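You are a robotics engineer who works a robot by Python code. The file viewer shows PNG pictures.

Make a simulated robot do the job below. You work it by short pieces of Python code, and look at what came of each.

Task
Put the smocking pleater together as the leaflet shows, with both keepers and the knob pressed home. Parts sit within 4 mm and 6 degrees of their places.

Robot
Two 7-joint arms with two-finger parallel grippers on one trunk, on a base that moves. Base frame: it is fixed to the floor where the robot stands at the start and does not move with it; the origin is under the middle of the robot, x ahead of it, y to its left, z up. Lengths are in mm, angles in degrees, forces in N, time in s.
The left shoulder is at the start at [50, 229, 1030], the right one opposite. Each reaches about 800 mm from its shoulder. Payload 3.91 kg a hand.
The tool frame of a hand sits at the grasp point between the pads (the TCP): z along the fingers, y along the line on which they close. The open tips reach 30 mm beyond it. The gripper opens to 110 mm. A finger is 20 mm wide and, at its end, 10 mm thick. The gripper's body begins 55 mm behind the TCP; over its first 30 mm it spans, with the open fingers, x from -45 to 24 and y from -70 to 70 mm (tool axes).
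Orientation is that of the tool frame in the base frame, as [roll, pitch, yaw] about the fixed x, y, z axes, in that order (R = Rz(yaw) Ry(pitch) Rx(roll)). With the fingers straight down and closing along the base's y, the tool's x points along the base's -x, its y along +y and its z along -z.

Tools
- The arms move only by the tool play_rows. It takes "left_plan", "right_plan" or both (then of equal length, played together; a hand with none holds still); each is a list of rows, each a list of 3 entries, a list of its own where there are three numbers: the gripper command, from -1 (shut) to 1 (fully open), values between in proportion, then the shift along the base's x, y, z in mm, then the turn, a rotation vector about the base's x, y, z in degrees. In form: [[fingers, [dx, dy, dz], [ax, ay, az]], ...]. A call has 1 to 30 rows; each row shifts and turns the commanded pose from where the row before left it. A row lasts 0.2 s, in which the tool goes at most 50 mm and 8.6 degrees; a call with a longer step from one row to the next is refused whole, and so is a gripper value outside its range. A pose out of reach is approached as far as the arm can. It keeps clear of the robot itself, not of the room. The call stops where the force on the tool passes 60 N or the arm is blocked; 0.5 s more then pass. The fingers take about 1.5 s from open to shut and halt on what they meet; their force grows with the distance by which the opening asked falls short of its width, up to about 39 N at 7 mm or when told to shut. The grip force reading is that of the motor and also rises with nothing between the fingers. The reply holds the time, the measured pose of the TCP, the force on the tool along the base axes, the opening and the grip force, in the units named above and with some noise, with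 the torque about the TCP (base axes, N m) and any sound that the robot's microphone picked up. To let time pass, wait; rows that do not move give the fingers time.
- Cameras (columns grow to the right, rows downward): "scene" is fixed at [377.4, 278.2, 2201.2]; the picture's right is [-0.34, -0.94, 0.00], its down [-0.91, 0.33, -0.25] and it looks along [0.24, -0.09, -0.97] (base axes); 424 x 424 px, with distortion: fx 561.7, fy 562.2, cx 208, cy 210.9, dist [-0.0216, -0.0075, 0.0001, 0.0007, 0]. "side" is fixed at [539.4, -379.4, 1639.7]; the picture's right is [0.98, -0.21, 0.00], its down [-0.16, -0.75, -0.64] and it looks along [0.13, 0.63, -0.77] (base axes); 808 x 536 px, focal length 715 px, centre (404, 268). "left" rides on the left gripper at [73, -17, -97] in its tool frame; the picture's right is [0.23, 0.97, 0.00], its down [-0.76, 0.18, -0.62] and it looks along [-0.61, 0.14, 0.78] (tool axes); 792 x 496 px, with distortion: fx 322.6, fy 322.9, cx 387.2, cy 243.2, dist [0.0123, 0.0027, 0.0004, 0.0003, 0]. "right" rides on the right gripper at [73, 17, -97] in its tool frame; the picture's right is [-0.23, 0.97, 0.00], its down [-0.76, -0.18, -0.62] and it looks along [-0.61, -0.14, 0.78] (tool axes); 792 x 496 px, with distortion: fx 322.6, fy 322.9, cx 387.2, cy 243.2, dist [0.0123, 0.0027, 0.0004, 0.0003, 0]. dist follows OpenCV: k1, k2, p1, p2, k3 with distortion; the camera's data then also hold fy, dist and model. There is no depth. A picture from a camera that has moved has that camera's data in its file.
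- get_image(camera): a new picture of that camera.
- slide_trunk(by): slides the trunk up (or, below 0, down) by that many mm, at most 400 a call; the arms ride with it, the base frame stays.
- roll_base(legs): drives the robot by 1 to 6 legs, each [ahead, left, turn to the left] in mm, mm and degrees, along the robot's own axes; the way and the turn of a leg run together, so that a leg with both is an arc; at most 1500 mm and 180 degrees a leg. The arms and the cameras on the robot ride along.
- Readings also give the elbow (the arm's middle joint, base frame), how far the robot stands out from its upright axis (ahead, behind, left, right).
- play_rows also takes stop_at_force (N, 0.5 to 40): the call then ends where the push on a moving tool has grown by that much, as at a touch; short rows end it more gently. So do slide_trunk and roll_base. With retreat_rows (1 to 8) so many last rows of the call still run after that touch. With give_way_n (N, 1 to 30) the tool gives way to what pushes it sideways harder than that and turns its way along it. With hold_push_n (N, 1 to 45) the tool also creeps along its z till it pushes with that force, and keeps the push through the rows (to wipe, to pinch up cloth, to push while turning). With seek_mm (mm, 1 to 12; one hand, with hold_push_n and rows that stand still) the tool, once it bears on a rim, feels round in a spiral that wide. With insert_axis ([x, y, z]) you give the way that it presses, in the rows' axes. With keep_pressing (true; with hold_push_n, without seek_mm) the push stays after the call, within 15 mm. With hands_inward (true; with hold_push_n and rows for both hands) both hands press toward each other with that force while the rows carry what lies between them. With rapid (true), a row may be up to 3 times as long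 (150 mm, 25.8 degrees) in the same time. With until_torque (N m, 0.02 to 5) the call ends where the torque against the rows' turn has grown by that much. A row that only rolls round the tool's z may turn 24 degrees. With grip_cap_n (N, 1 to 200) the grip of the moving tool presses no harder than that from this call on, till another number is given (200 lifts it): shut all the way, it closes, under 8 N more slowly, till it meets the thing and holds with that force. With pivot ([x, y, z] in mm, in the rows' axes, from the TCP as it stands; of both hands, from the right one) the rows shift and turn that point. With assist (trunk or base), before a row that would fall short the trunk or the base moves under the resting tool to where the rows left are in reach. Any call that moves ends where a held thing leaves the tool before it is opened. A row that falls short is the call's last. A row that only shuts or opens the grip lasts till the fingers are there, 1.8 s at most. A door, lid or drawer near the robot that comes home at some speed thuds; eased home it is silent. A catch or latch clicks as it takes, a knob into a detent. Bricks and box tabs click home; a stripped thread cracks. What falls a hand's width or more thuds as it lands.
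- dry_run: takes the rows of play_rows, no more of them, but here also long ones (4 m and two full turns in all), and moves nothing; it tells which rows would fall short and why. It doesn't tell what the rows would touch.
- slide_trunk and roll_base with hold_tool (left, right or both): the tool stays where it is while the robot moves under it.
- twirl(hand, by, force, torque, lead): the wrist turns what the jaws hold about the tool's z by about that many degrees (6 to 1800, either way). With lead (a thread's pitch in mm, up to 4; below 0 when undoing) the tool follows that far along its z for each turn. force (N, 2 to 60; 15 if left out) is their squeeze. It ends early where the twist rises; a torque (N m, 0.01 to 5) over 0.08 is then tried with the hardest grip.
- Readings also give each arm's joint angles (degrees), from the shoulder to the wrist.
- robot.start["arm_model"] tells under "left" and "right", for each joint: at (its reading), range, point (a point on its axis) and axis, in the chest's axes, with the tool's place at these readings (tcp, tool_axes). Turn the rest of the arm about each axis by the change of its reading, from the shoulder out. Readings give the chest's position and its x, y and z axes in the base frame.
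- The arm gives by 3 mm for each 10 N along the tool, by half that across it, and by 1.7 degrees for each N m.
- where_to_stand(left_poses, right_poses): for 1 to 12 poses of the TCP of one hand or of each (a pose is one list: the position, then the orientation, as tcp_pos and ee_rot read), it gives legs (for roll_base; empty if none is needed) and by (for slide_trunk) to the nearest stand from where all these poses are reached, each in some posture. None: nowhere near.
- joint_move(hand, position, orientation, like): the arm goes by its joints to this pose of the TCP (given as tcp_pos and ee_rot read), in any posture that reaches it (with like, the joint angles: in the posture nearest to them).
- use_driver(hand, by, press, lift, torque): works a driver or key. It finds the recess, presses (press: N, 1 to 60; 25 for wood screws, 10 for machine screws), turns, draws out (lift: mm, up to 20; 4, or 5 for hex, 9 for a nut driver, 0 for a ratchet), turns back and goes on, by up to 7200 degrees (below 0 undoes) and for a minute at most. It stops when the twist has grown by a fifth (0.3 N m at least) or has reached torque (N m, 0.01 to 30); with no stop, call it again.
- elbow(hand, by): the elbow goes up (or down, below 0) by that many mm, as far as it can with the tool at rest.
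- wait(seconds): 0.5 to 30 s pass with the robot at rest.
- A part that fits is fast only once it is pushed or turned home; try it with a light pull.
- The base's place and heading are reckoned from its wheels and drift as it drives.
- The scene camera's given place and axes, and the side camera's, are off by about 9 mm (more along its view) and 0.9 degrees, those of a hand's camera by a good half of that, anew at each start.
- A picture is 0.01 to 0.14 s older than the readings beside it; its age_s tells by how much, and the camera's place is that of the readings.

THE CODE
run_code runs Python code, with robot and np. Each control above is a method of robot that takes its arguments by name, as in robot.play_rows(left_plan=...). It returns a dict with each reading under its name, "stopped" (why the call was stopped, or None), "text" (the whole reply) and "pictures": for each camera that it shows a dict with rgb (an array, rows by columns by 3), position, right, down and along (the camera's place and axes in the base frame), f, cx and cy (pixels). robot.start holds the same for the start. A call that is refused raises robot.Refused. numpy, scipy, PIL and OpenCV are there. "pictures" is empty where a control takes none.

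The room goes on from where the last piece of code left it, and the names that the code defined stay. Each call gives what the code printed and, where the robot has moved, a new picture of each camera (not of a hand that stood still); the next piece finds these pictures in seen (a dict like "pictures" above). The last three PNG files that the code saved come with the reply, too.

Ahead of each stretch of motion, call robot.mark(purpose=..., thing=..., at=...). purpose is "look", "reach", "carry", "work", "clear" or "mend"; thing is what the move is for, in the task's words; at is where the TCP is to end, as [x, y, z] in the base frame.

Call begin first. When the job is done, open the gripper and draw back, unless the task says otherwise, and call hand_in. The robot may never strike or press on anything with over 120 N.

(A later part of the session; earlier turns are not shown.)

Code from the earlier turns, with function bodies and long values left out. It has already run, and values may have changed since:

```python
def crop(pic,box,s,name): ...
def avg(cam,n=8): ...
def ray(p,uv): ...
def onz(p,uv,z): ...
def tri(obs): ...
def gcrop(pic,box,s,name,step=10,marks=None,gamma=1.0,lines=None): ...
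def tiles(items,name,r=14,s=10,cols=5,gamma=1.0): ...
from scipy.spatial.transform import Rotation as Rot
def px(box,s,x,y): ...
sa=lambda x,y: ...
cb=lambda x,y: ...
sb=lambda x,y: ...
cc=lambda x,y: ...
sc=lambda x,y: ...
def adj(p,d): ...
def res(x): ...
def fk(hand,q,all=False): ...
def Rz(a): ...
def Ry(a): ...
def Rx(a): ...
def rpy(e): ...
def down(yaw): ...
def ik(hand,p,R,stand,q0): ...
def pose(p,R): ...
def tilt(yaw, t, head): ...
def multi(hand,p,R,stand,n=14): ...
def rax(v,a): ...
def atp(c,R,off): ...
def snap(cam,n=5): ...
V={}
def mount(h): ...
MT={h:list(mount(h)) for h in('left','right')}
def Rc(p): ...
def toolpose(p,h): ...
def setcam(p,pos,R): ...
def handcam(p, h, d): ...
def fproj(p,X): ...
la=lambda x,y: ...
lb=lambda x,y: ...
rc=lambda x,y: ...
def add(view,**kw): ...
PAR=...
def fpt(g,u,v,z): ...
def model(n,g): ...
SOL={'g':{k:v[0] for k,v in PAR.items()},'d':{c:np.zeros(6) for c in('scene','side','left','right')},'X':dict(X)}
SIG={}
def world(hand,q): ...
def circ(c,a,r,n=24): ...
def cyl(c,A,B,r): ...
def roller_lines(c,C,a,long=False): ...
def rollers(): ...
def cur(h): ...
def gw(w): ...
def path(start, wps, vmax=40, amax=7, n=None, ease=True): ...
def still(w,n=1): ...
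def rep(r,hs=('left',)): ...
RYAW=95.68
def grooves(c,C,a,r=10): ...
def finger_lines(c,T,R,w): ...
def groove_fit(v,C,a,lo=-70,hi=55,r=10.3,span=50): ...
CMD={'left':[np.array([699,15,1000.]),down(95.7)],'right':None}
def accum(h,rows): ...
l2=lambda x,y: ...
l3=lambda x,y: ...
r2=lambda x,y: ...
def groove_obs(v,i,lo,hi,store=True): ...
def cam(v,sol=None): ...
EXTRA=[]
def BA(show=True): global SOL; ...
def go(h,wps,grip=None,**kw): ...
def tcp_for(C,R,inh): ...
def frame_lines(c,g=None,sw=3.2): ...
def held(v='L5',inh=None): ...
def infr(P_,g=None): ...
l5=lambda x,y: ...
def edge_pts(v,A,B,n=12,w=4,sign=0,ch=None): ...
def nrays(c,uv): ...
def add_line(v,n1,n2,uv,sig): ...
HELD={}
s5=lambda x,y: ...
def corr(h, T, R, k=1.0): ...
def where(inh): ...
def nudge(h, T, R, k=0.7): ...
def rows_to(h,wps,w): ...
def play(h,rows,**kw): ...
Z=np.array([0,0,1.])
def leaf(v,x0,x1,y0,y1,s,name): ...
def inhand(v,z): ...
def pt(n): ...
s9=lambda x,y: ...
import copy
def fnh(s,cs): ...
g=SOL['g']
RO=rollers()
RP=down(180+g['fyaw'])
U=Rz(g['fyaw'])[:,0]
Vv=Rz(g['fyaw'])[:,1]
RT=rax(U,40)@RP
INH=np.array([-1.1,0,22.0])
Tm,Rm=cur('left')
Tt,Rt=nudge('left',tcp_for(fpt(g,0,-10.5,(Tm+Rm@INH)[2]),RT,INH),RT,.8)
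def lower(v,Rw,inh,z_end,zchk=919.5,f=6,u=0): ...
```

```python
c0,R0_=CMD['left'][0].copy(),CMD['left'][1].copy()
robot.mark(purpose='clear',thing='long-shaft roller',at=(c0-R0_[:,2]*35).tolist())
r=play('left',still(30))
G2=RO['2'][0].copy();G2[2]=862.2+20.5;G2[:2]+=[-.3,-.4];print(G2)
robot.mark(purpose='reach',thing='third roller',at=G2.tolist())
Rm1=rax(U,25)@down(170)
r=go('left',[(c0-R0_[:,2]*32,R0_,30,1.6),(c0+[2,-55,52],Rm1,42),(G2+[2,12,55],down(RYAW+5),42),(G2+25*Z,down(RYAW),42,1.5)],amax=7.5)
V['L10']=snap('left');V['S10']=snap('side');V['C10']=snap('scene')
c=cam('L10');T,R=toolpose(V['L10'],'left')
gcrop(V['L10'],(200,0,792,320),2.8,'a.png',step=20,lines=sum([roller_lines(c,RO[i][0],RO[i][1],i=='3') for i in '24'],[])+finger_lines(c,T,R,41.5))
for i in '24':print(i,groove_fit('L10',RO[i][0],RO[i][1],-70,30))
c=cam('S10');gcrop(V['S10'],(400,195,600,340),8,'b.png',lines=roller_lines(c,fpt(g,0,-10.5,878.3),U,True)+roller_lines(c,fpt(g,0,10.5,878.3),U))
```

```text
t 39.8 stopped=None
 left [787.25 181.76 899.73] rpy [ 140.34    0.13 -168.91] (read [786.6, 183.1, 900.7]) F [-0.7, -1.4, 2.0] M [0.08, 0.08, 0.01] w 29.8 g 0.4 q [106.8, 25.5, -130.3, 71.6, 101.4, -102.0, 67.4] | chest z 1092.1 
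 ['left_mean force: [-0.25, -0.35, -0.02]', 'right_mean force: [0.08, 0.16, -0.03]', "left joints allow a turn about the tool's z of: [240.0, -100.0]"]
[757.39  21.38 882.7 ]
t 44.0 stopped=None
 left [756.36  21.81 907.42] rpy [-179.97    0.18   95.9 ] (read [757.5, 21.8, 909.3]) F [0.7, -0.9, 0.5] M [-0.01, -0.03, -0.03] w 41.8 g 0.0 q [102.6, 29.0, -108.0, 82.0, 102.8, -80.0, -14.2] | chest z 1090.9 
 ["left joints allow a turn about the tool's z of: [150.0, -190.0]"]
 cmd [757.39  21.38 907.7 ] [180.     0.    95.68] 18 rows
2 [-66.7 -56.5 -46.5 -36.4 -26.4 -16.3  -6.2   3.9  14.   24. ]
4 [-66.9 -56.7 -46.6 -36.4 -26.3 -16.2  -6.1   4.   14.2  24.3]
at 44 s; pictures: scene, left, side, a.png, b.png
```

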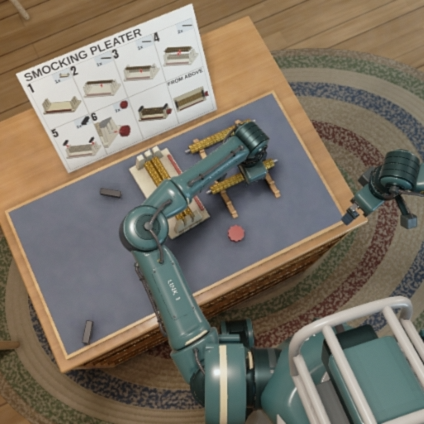

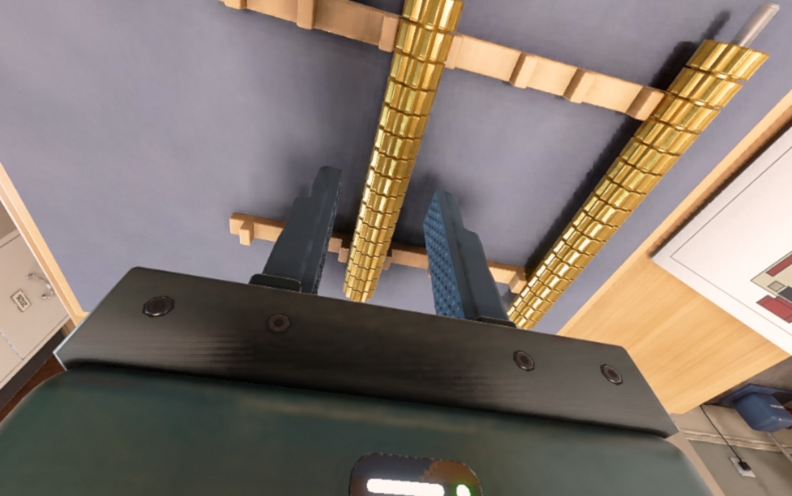

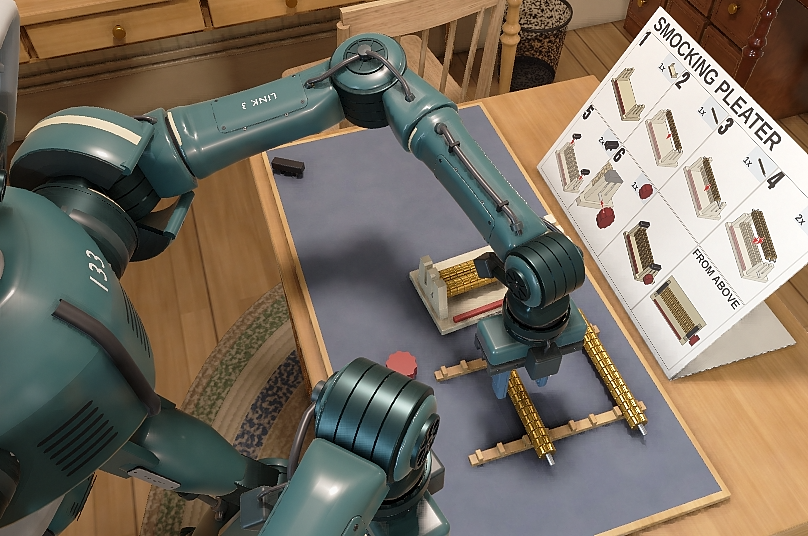

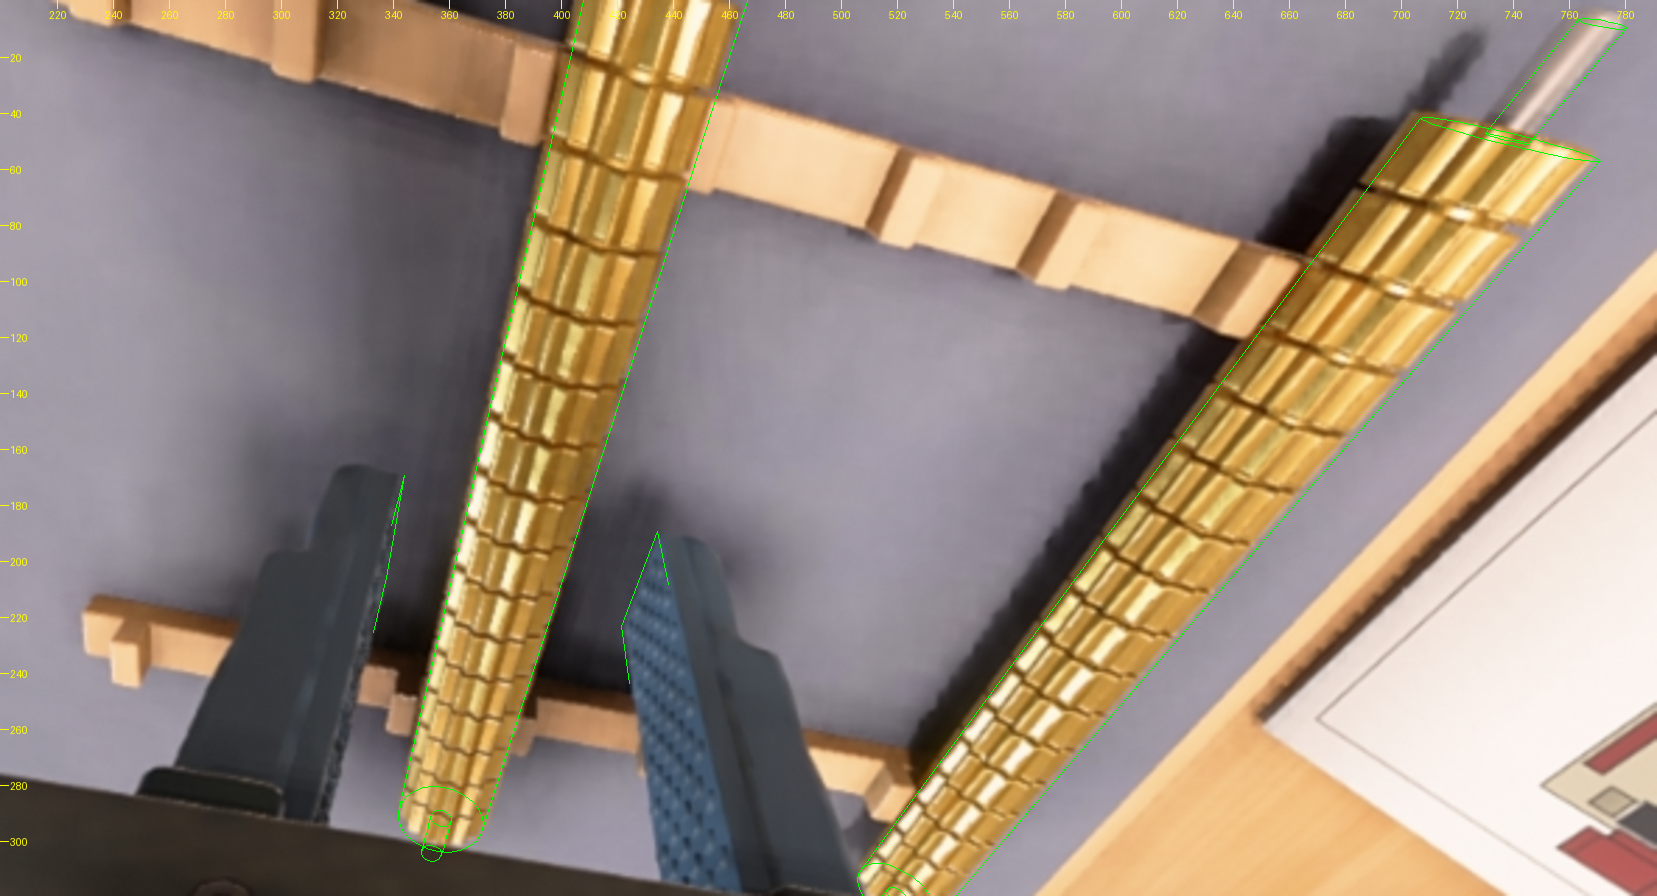

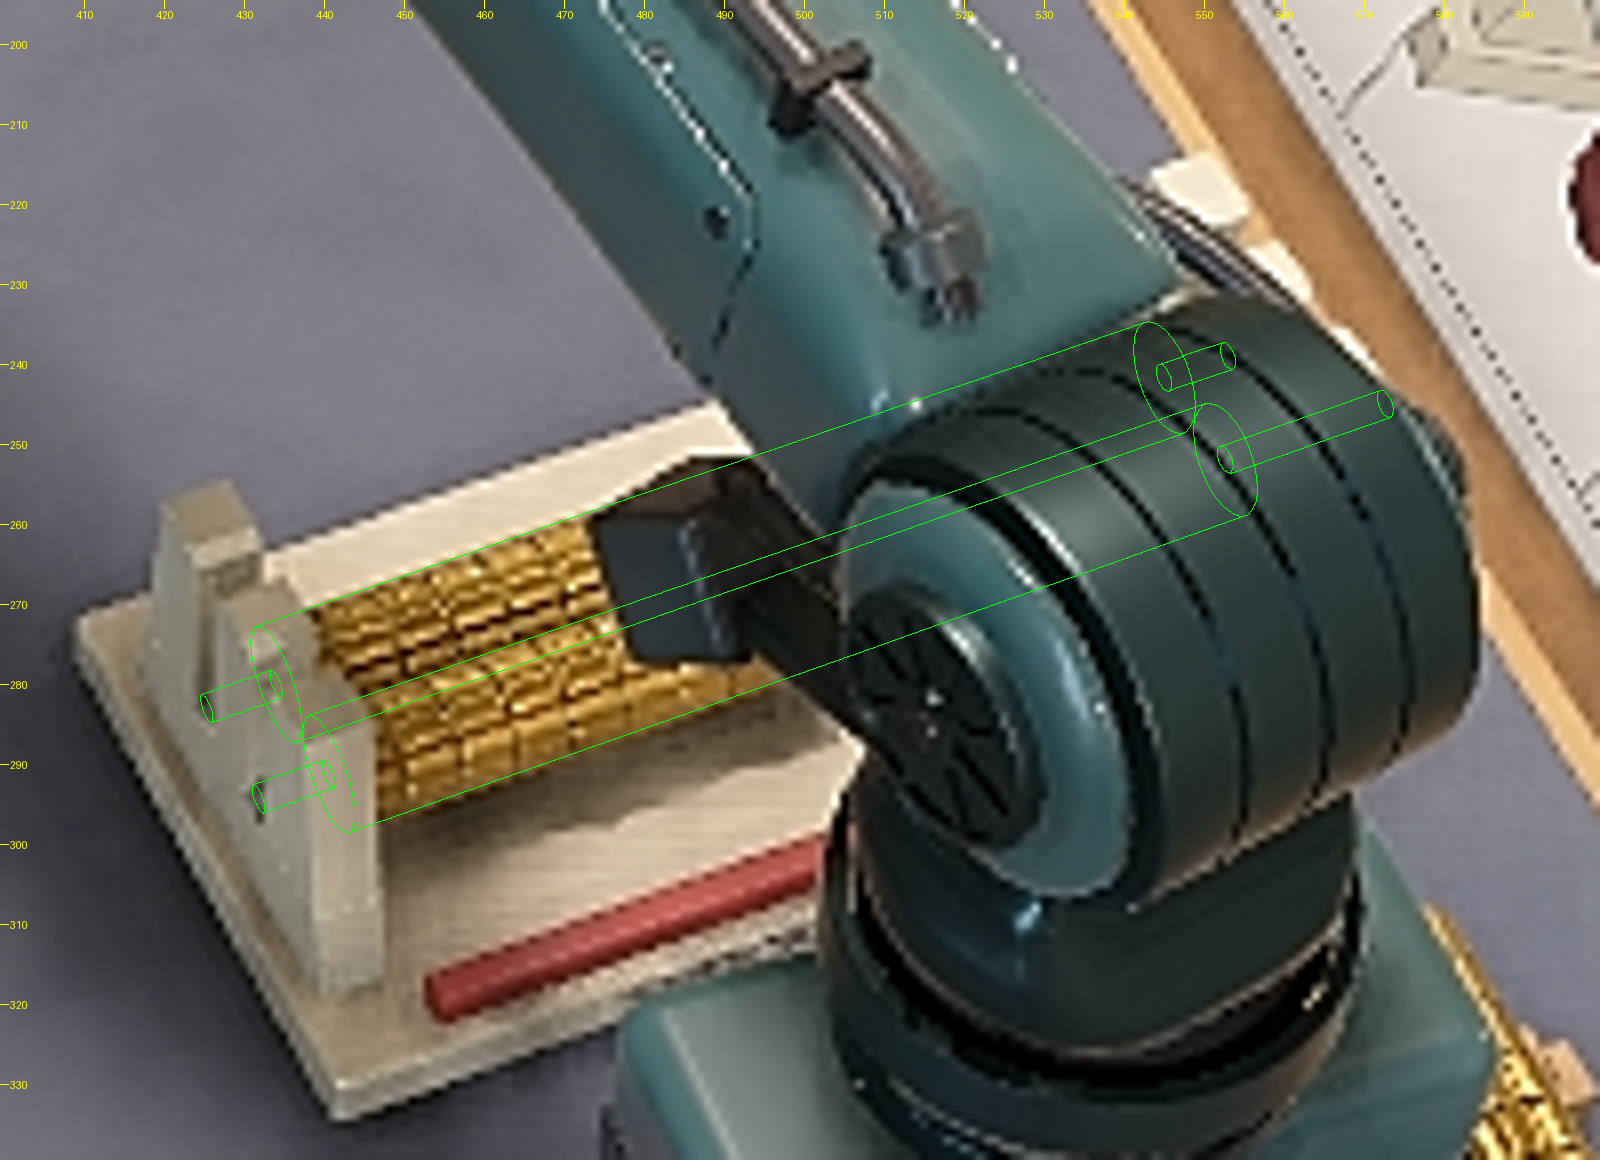

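```python
G2=np.array([757.1,22.7,882.7])
Tm,Rm=cur('left');Tt,Rt=nudge('left',[G2[0],G2[1],Tm[2]],down(RYAW),.7);Tt[2]=G2[2]
r=play('left',rows_to('left',[(Tt+10*Z,Rt,1),(Tt+3*Z,Rt,1),(Tt,Rt,1)],42))
r=play('left',still(0))
V['L11']=snap('left');T,R=toolpose(V['L11'],'left');dz=T[2]-862.2;print(dz);p=inhand('L11',dz)
assert 18.5<r['left_gripper_width']<21
INH=np.array([-p[1],0,dz])
robot.mark(purpose='carry',thing='third roller',at=tcp_for(fpt(g,0,10.5,899.5),RP,INH).tolist())
c0=CMD['left'][0].copy()
r=go('left',[(c0+[0,0,42],down(RYAW),0,1.8),(c0+[2,20,84],down(RYAW+12),0),(tcp_for(fpt(g,0,2,952),RP,INH),down(187),0),(tcp_for(fpt(g,0,10.4,931),RP,INH),RP,0,1.8)])
where(INH);V['L12']=snap('left');V['S12']=snap('side');inhand('L12',dz)
C,a=held('L12')
uv,d=edge_pts('L12',fpt(g,-60,55,g['pz']),fpt(g,10,55,g['pz']),8);print('rear edge',d)
c=cam('L12');gcrop(V['L12'],(150,0,540,320),4,'a.png',step=20,lines=frame_lines(c)+roller_lines(c,C,a)+roller_lines(c,RO['4'][0],RO['4'][1]))
c=cam('S12');gcrop(V['S12'],(400,180,600,340),8,'b.png',lines=roller_lines(c,C,a)+roller_lines(c,fpt(g,0,-10.5,878.3),U,True))
```

```text
t 44.9 stopped=None
 left [756.94  21.72 882.32] rpy [179.93   0.08  95.93] (read [756.2, 23.0, 883.2]) F [-0.2, 0.7, 0.0] M [0.0, 0.0, -0.04] w 41.8 g 0.0 q [100.0, 29.1, -108.6, 82.1, 100.8, -77.7, -13.9] | chest z 1090.9 
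 ["left joints allow a turn about the tool's z of: [150.0, -200.0]"]
t 45.7 stopped=None
 left [757.38  21.9  882.71] rpy [179.94   0.15  95.47] (read [756.3, 22.9, 883.3]) F [-0.1, 0.1, 0.4] M [-0.04, 0.03, 0.0] w 19.9 g 39.4 q [100.0, 29.1, -108.5, 82.1, 100.7, -77.7, -14.2] | chest z 1090.9 
 ['left_mean force: [0.29, 0.04, -0.08]', 'right_mean force: [0.05, -0.21, 0.25]', "left joints allow a turn about the tool's z of: [150.0, -200.0]"]
20.507219127965413
  grooves [-55.2 -45.2 -35.1 -25.  -14.9  -4.7   5.3  15.4  25.5  35.5] scale 0.9911 shift 0.25
t 49.8 stopped=None
 left [778.9  218.5  949.62] rpy [ 179.88    0.22 -168.69] (read [781.1, 218.1, 951.1]) F [1.1, -0.2, -5.4] M [-0.01, -0.02, -0.02] w 19.8 g 38.7 q [115.7, 57.2, -116.9, 92.6, 103.2, -84.6, 62.6] | chest z 1093.2 
 ["left joints allow a turn about the tool's z of: [230.0, -110.0]"]
 cmd [780.32 217.7  951.51] [-180.     -0.   -168.82] 18 rows
  roller mid [ -1.16  11.51 929.11] far [ 92.84  11.72 929.48] near [-95.16  11.3  928.75]
  grooves [-55.3 -45.2 -35.2 -25.1 -15.   -4.7   5.3  15.5  25.6  35.7] scale 0.9940 shift 0.28
rear edge [-0.75 -0.85 -0.85 -0.9  -0.7  -0.7  -0.6  -0.45]
at 50 s; pictures: scene, left, side, a.png, b.png
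```

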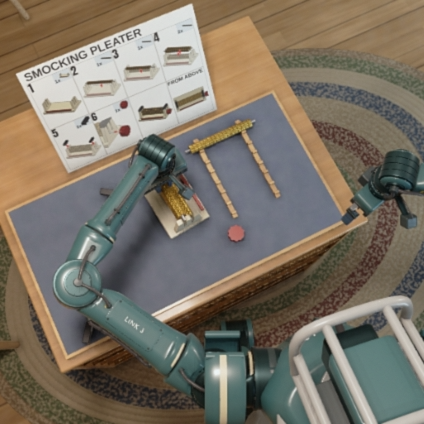

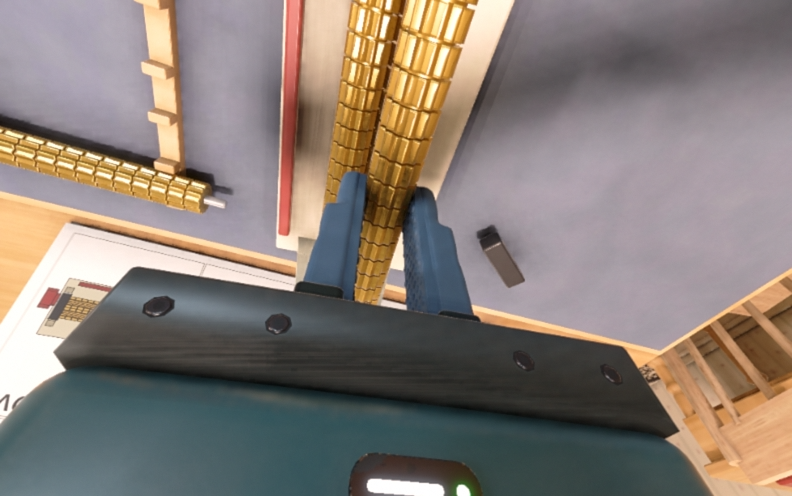

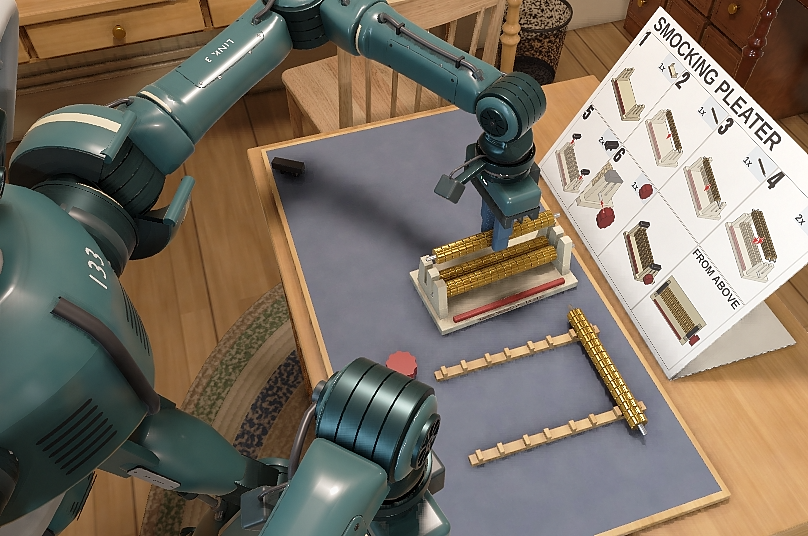

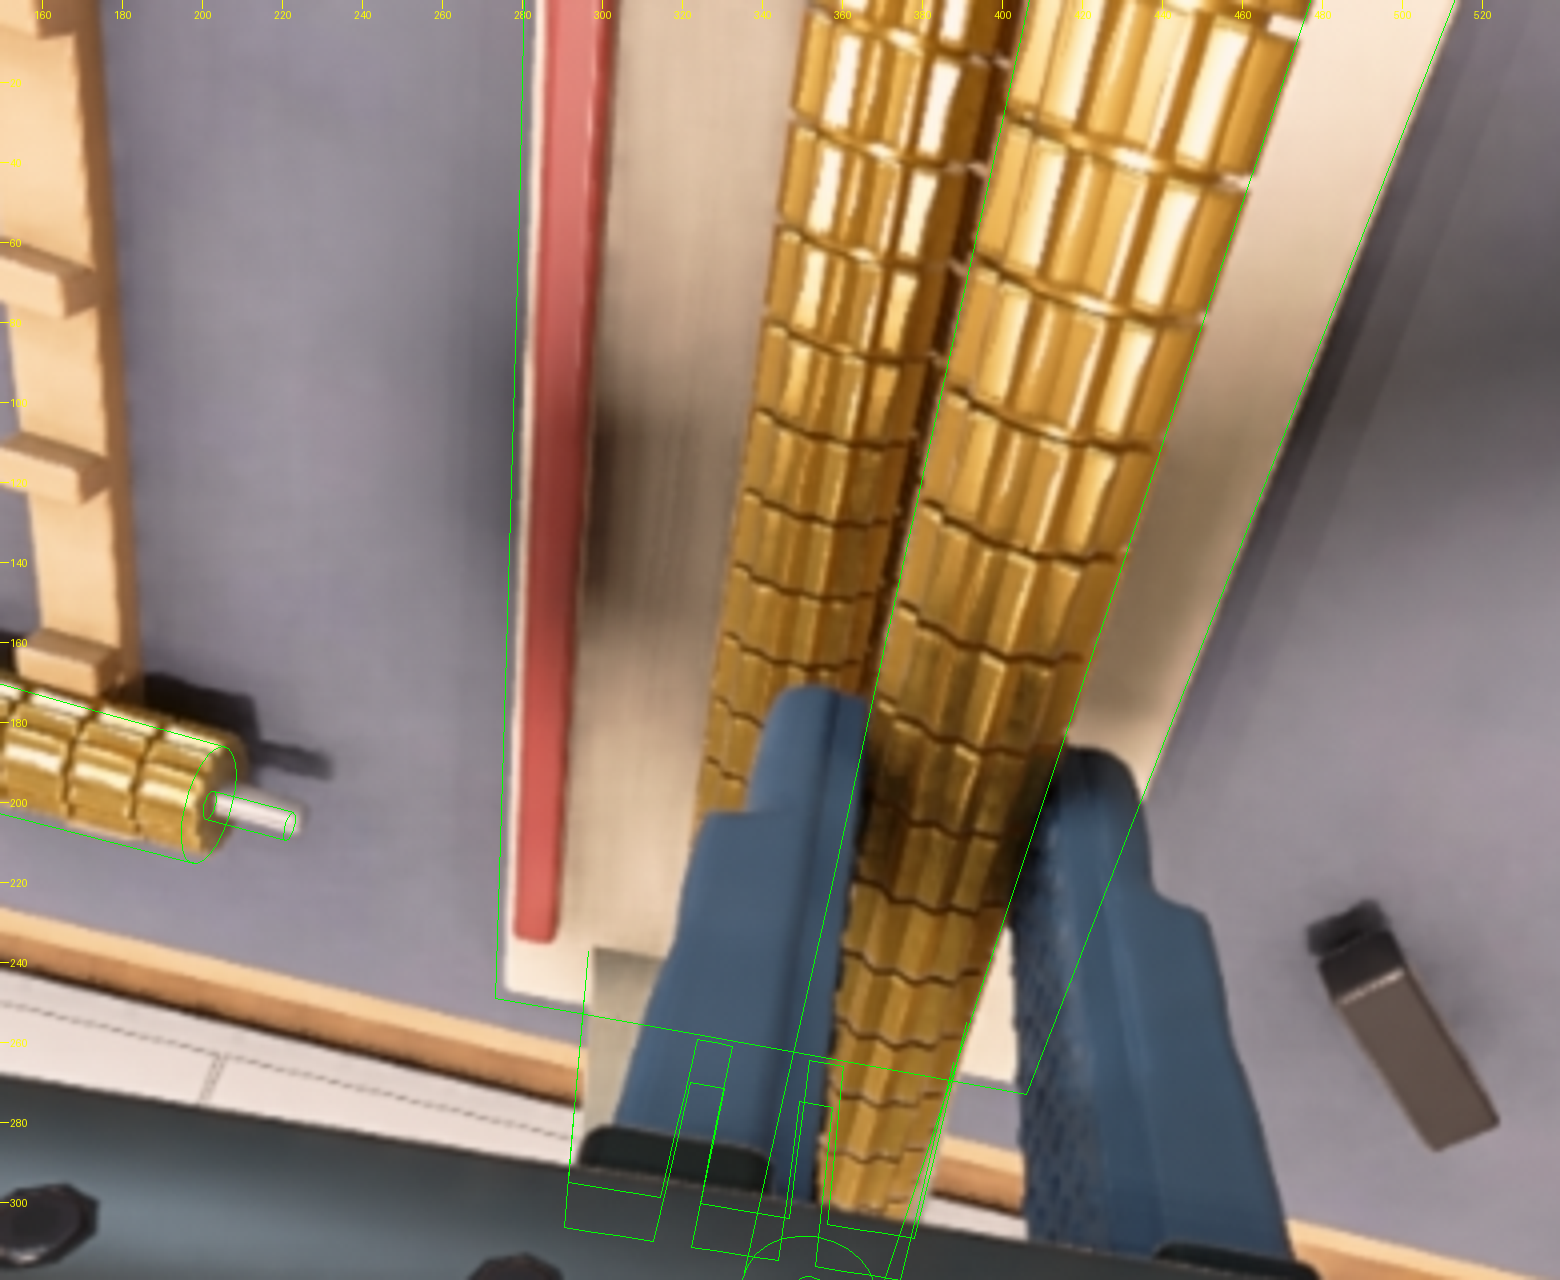

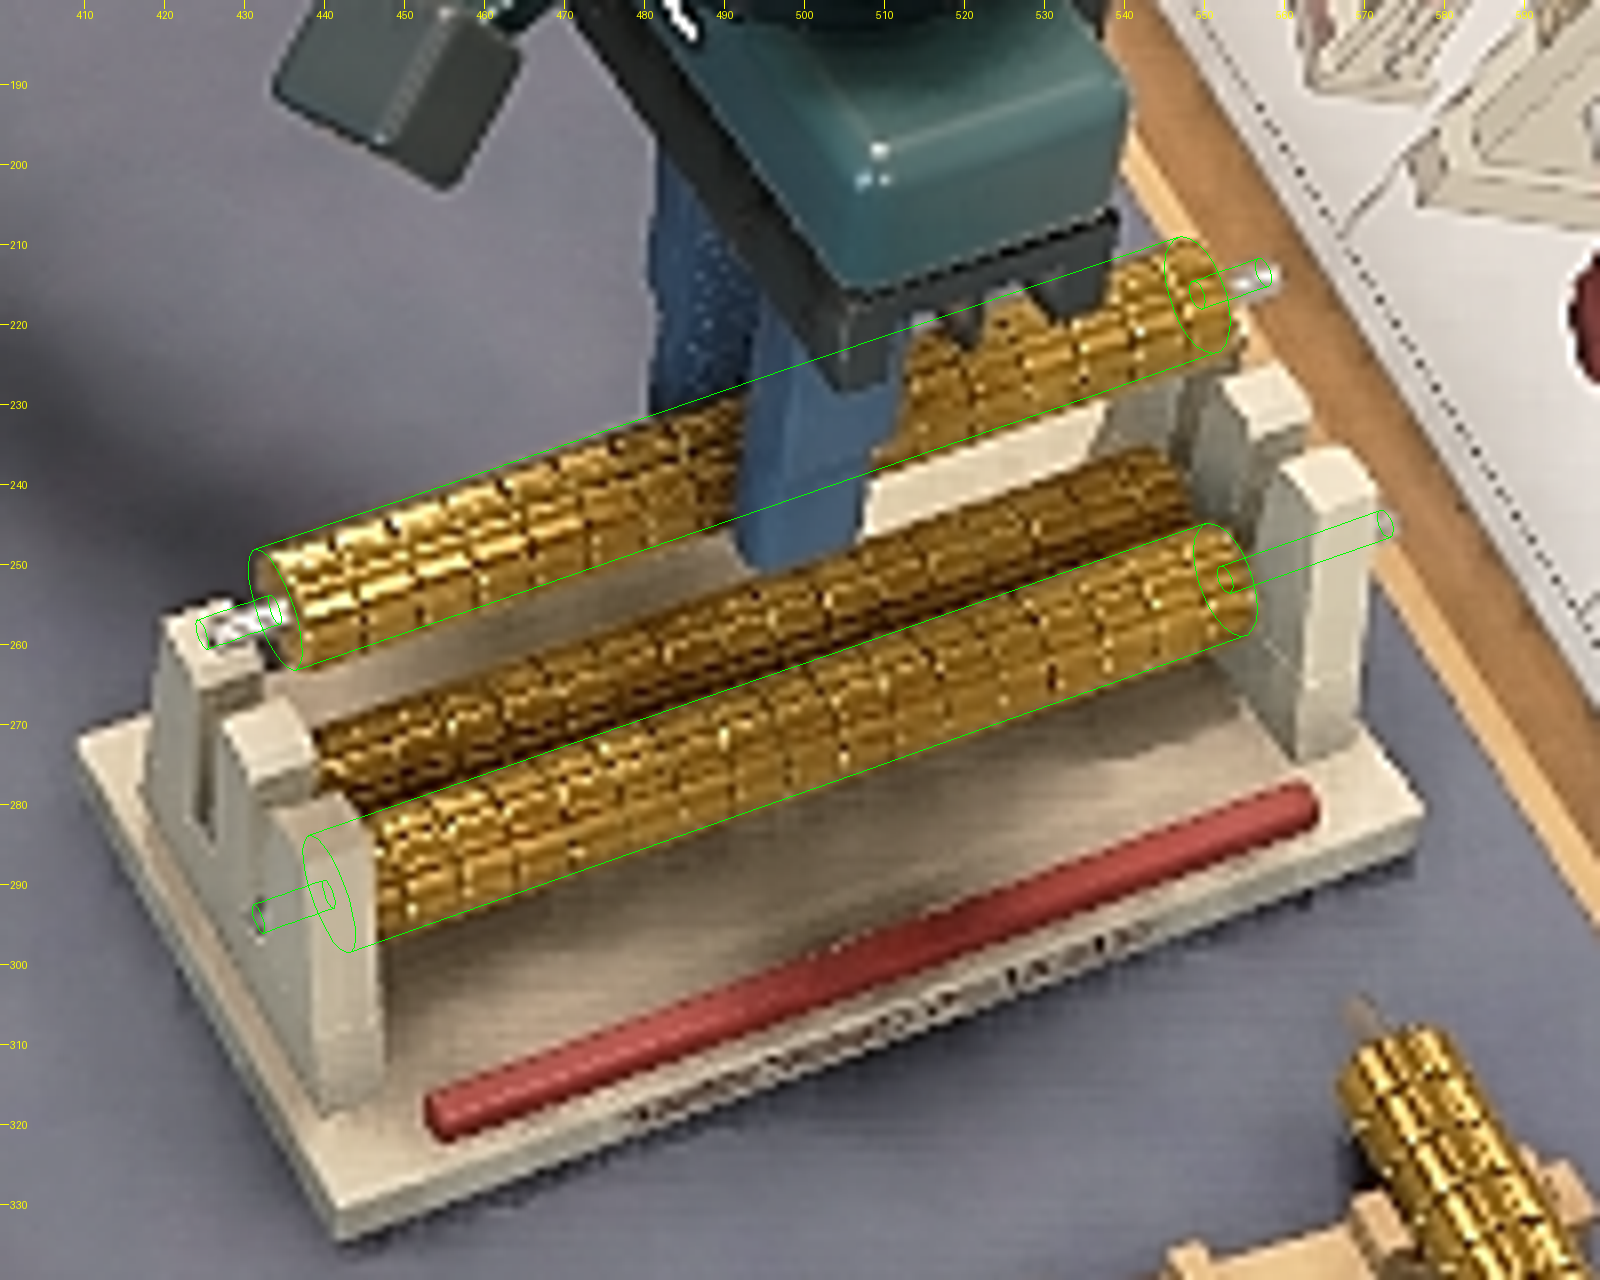

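```python
c0,Rc0=CMD['left'][0].copy(),CMD['left'][1].copy()
t=c0-.3*Vv
r=play('left',rows_to('left',[(t-4*Z,Rc0,1),(t-36*Z,Rc0,8)],0),stop_at_force=6);where(INH)
```

```text
t 52.2 stopped=stopped in row 9 (left hand): the force on the tool changed by as much as was asked; the commanded pose now lies on the row's line, as far along as the tool got
 left [781.02 219.15 920.29] rpy [ 179.94    0.29 -168.84] (read [780.0, 218.6, 921.7]) F [-0.2, 0.2, -2.0] M [0.0, 0.01, -0.03] w 19.8 g 39.2 q [112.1, 57.5, -117.1, 93.3, 101.0, -81.2, 63.1] | chest z 1093.1 
 ["left joints allow a turn about the tool's z of: [230.0, -110.0]", "stopped in row 9 (left hand): the force on the tool changed by as much as was asked; the commanded pose now lies on the row's line, as far along as the tool got"]
  roller mid [  1.07  11.71 899.79] far [ 95.07  11.67 900.27] near [-92.93  11.75 899.31]
at 52 s; pictures: scene, left, side
```

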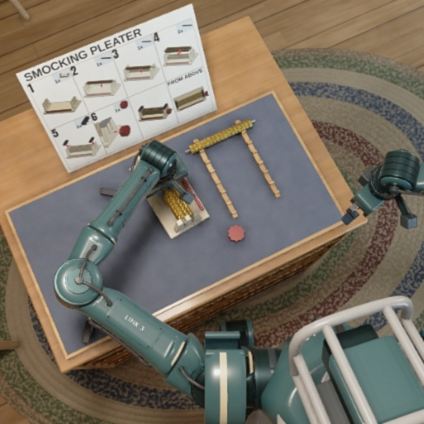

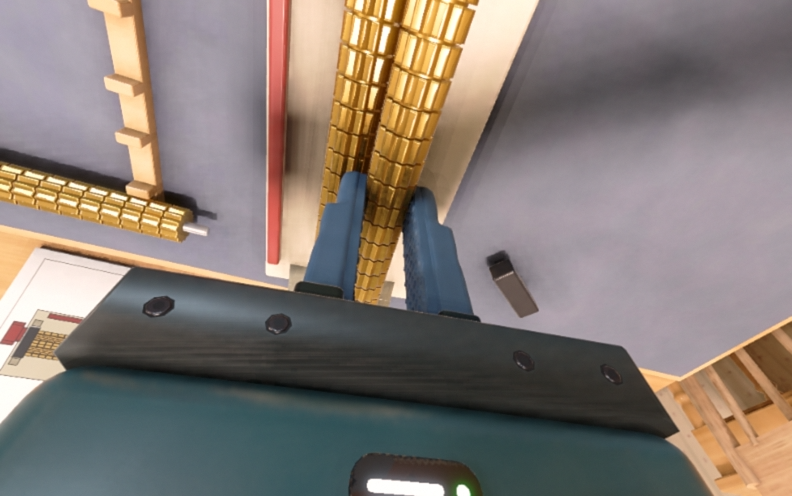

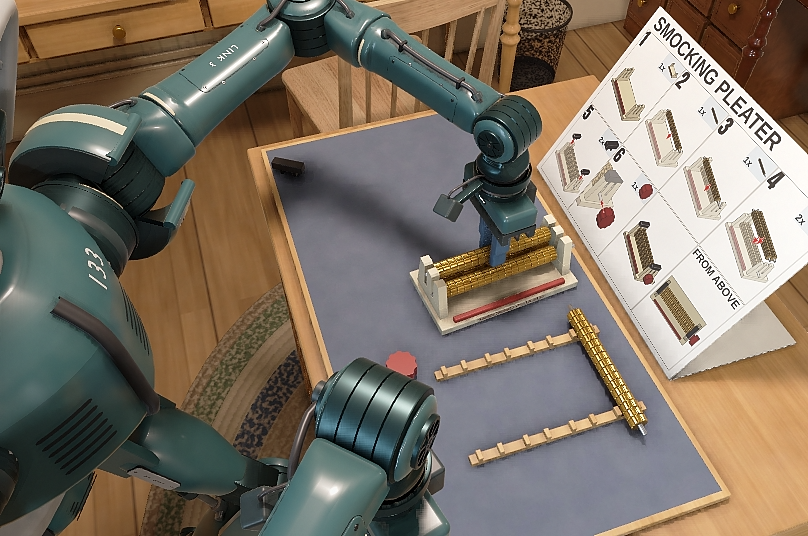

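```python
CMD['left']=[np.array([t[0],t[1],921.0]),Rc0]
def meas(h,r):
    T,R=cur(h);return (T+np.array(r[h+'_tcp_pos']))/2,Rot.from_matrix(np.array([R,rpy(r[h+'_ee_rot'])])).mean().as_matrix()
def play(h,rows,**kw):
    start=[CMD[h][0].copy(),CMD[h][1].copy()]
    r=robot.play_rows(**{h+'_plan':rows},**kw)
    if 'hold_push_n' in kw or 'give_way_n' in kw: CMD[h]=list(meas(h,r))
    elif r['stopped']:
        Tm,_=meas(h,r);best=None;T,R=start
        for gq,dp,dr in rows:
            dp=np.array(dp,float);s=np.clip((Tm-T)@dp/max(dp@dp,1e-9),0,1);d=np.linalg.norm(T+s*dp-Tm)
            if best is None or d<best[0]:best=(d,T+s*dp,Rot.from_rotvec(np.radians(dr)*s).as_matrix()@R)
            T=T+dp;R=Rot.from_rotvec(np.radians(dr)).as_matrix()@R
        CMD[h]=[best[1],best[2]]
    else: accum(h,rows)
    rep(r,(h,));print(' cmd',CMD[h][0],Rot.from_matrix(CMD[h][1]).as_euler('xyz',degrees=True));return r
V['L13']=snap('left')
robot.mark(purpose='clear',thing='third roller',at=(CMD['left'][0]+30*Z).tolist())
r=play('left',still(34))
G4=RO['4'][0].copy();G4[2]=862.2+22;G4[:2]+=[-.4,0];print(G4)
robot.mark(purpose='reach',thing='fourth roller',at=G4.tolist())
c0=CMD['left'][0].copy()
r=go('left',[(c0+[0,0,28],RP,34,1.5),(c0+[14,-45,44],down(168),42),(G4+[-6,10,52],down(RYAW+3),42),(G4+25*Z,down(RYAW),42,1.5)],amax=7.5)
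V['L14']=snap('left');V['S14']=snap('side')
c=cam('L14');T,R=toolpose(V['L14'],'left')
gcrop(V['L14'],(200,0,792,360),2.8,'a.png',step=20,lines=sum([roller_lines(c,RO[i][0],RO[i][1],i=='3') for i in '4'],[])+finger_lines(c,T,R,41.5))
for i in '4':print(i,groove_fit('L14',RO[i][0],RO[i][1],-70,30))
```

```text
t 52.9 stopped=None
 left [777.35 216.35 920.72] rpy [-179.97    0.34 -168.9 ] (read [780.0, 218.0, 920.9]) F [0.1, -0.4, 0.1] M [-0.02, -0.03, -0.02] w 33.7 g 0.0 q [112.0, 57.4, -117.1, 93.3, 101.0, -81.1, 63.3] | chest z 1093.2 
 ['left_mean force: [-0.16, 0.53, -0.82]', 'right_mean force: [0.1, 0.0, 0.0]', "left joints allow a turn about the tool's z of: [230.0, -110.0]"]
 cmd [780.38 217.4  921.  ] [-180.     -0.   -168.82]
[876.26  34.38 884.2 ]
t 56.5 stopped=None
 left [876.07  35.11 907.82] rpy [-179.99    0.41   95.61] (read [875.8, 35.5, 908.5]) F [0.3, 0.6, 0.4] M [-0.04, -0.04, -0.04] w 41.6 g 0.0 q [94.7, 16.5, -103.3, 40.0, 102.3, -85.6, -42.0] | chest z 1096.2 
 ["left joints allow a turn about the tool's z of: [130.0, -220.0]"]
 cmd [876.26  34.38 909.2 ] [180.     0.    95.68] 16 rows
4 [-66.4 -56.2 -46.2 -36.1 -26.1 -16.   -6.    4.1  14.4  24.5]
at 56 s; pictures: scene, left, side, a.png
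```

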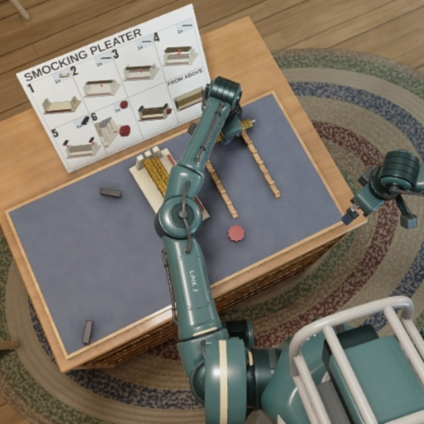

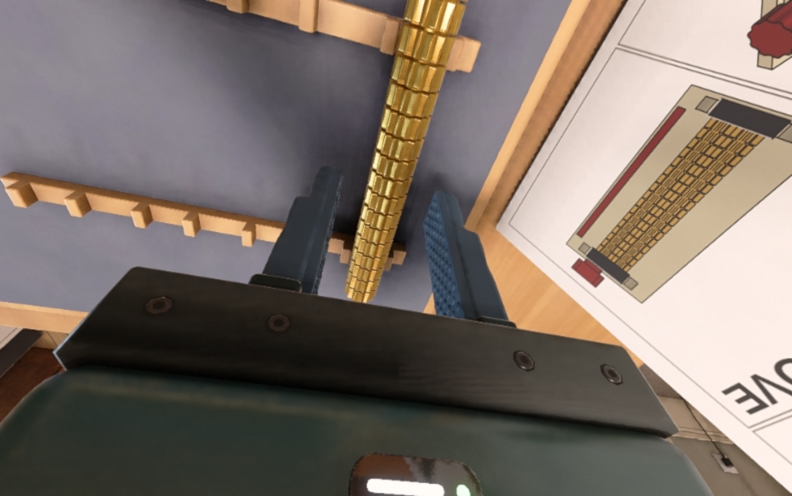

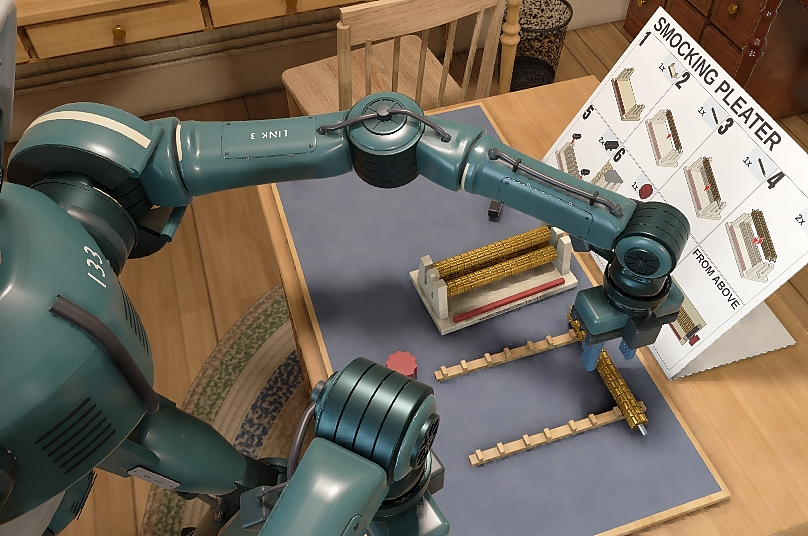

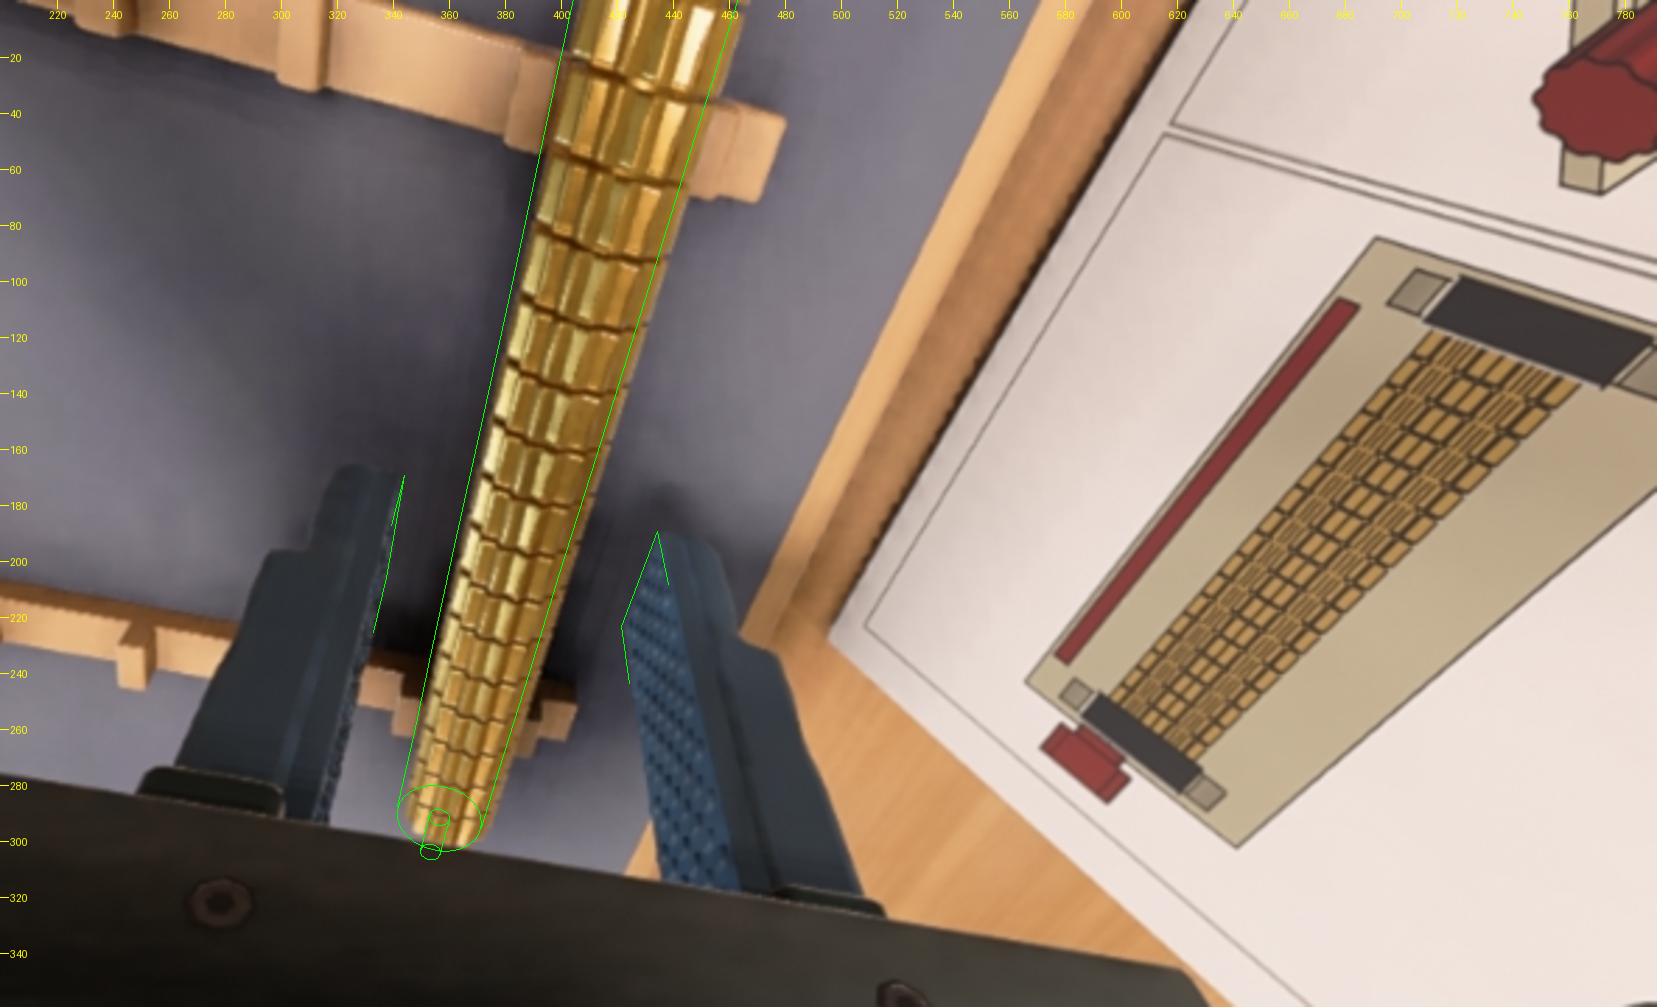

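```python
Tt=CMD['left'][0]+[1.6,.3,0];Tt[2]=884.4;Rt=CMD['left'][1]
r=play('left',rows_to('left',[(Tt+10*Z,Rt,1),(Tt+3*Z,Rt,1),(Tt,Rt,1)],42))
r=play('left',still(0))
V['L15']=snap('left');p=inhand('L15',22.0)
assert 18.5<r['left_gripper_width']<21
dz=22.0-(p[0]-1.0)*115;print('depth from grooves',dz)
p=inhand('L15',22.3);INH=np.array([-p[1],0,22.3])
robot.mark(purpose='carry',thing='fourth roller',at=tcp_for(fpt(g,0,-10.5,902),RT,INH).tolist())
c0=CMD['left'][0].copy();Rm1=rax(U,33)@down(180)
r=go('left',[(c0+[-1,0,40],down(RYAW),0,2),(c0+[-16,16,82],down(RYAW+12),0),(tcp_for(fpt(g,6,-30,954),Rm1,INH),Rm1,0),(tcp_for(fpt(g,0,-10.5,931),RT,INH),RT,0,1.6)])
where(INH);V['L16']=snap('left');V['S16']=snap('side');inhand('L16',22.3)
def ascmd(v,h='left'):
    # the picture's camera put at the commanded pose
    T,R=CMD[h];V[v]=setcam(V[v],T+R@MT[h][0],R@MT[h][1])
ascmd('L16');C,a=held('L16')
c=cam('L16');gcrop(V['L16'],(100,0,520,320),4,'a.png',step=20,lines=frame_lines(c)+roller_lines(c,C,a)+roller_lines(c,fpt(g,0,-10.5,878.3),U,True))
c=cam('S16');gcrop(V['S16'],(400,180,600,340),8,'b.png',lines=roller_lines(c,C,a))
```

```text
t 57.4 stopped=None
 left [878.55  34.87 884.07] rpy [179.98   0.37  95.8 ] (read [878.6, 34.4, 884.0]) F [0.3, -0.2, -0.4] M [-0.01, 0.01, -0.01] w 41.6 g 0.1 q [92.2, 15.9, -103.1, 38.6, 101.3, -83.6, -42.6] | chest z 1096.2 
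 ["left joints allow a turn about the tool's z of: [130.0, -220.0]"]
 cmd [877.86  34.68 884.4 ] [180.     0.    95.68]
t 58.2 stopped=None
 left [878.44  34.89 883.85] rpy [-179.99    0.36   95.83] (read [878.5, 34.4, 883.7]) F [-0.4, 0.1, 0.5] M [-0.04, -0.02, 0.05] w 19.7 g 39.1 q [92.1, 15.9, -103.1, 38.6, 101.3, -83.6, -42.6] | chest z 1096.2 
 ['left_mean force: [-0.21, 0.08, -0.02]', 'right_mean force: [-0.02, 0.13, 0.14]', "left joints allow a turn about the tool's z of: [130.0, -220.0]"]
 cmd [877.86  34.68 884.4 ] [180.     0.    95.68]
  grooves [-55.6 -45.5 -35.4 -25.3 -15.1  -5.    5.1  15.2  25.3  35.3] scale 0.9930 shift 0.01
depth from grooves 22.801035899266065
  grooves [-55.6 -45.4 -35.3 -25.1 -15.   -4.8   5.3  15.4  25.5  35.6] scale 0.9954 shift 0.19
t 62.6 stopped=None
 left [785.6  183.79 946.93] rpy [ 139.88    0.05 -169.06] (read [785.9, 183.3, 946.1]) F [0.7, -0.2, -4.7] M [-0.06, -0.01, 0.04] w 19.7 g 38.7 q [110.1, 27.2, -126.4, 72.7, 100.3, -108.3, 66.1] | chest z 1094.4 
 ["left joints allow a turn about the tool's z of: [230.0, -110.0]"]
 cmd [787.21 183.14 948.08] [ 140.      0.   -168.82] 20 rows
  roller mid [ -1.38  -9.51 929.88] far [ 92.62  -9.91 929.96] near [-95.38  -9.12 929.8 ]
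  grooves [-55.7 -45.5 -35.4 -25.3 -15.2  -4.8   5.3  15.3  25.5  35.4] scale 0.9958 shift 0.10
at 63 s; pictures: scene, left, side, a.png, b.png
```

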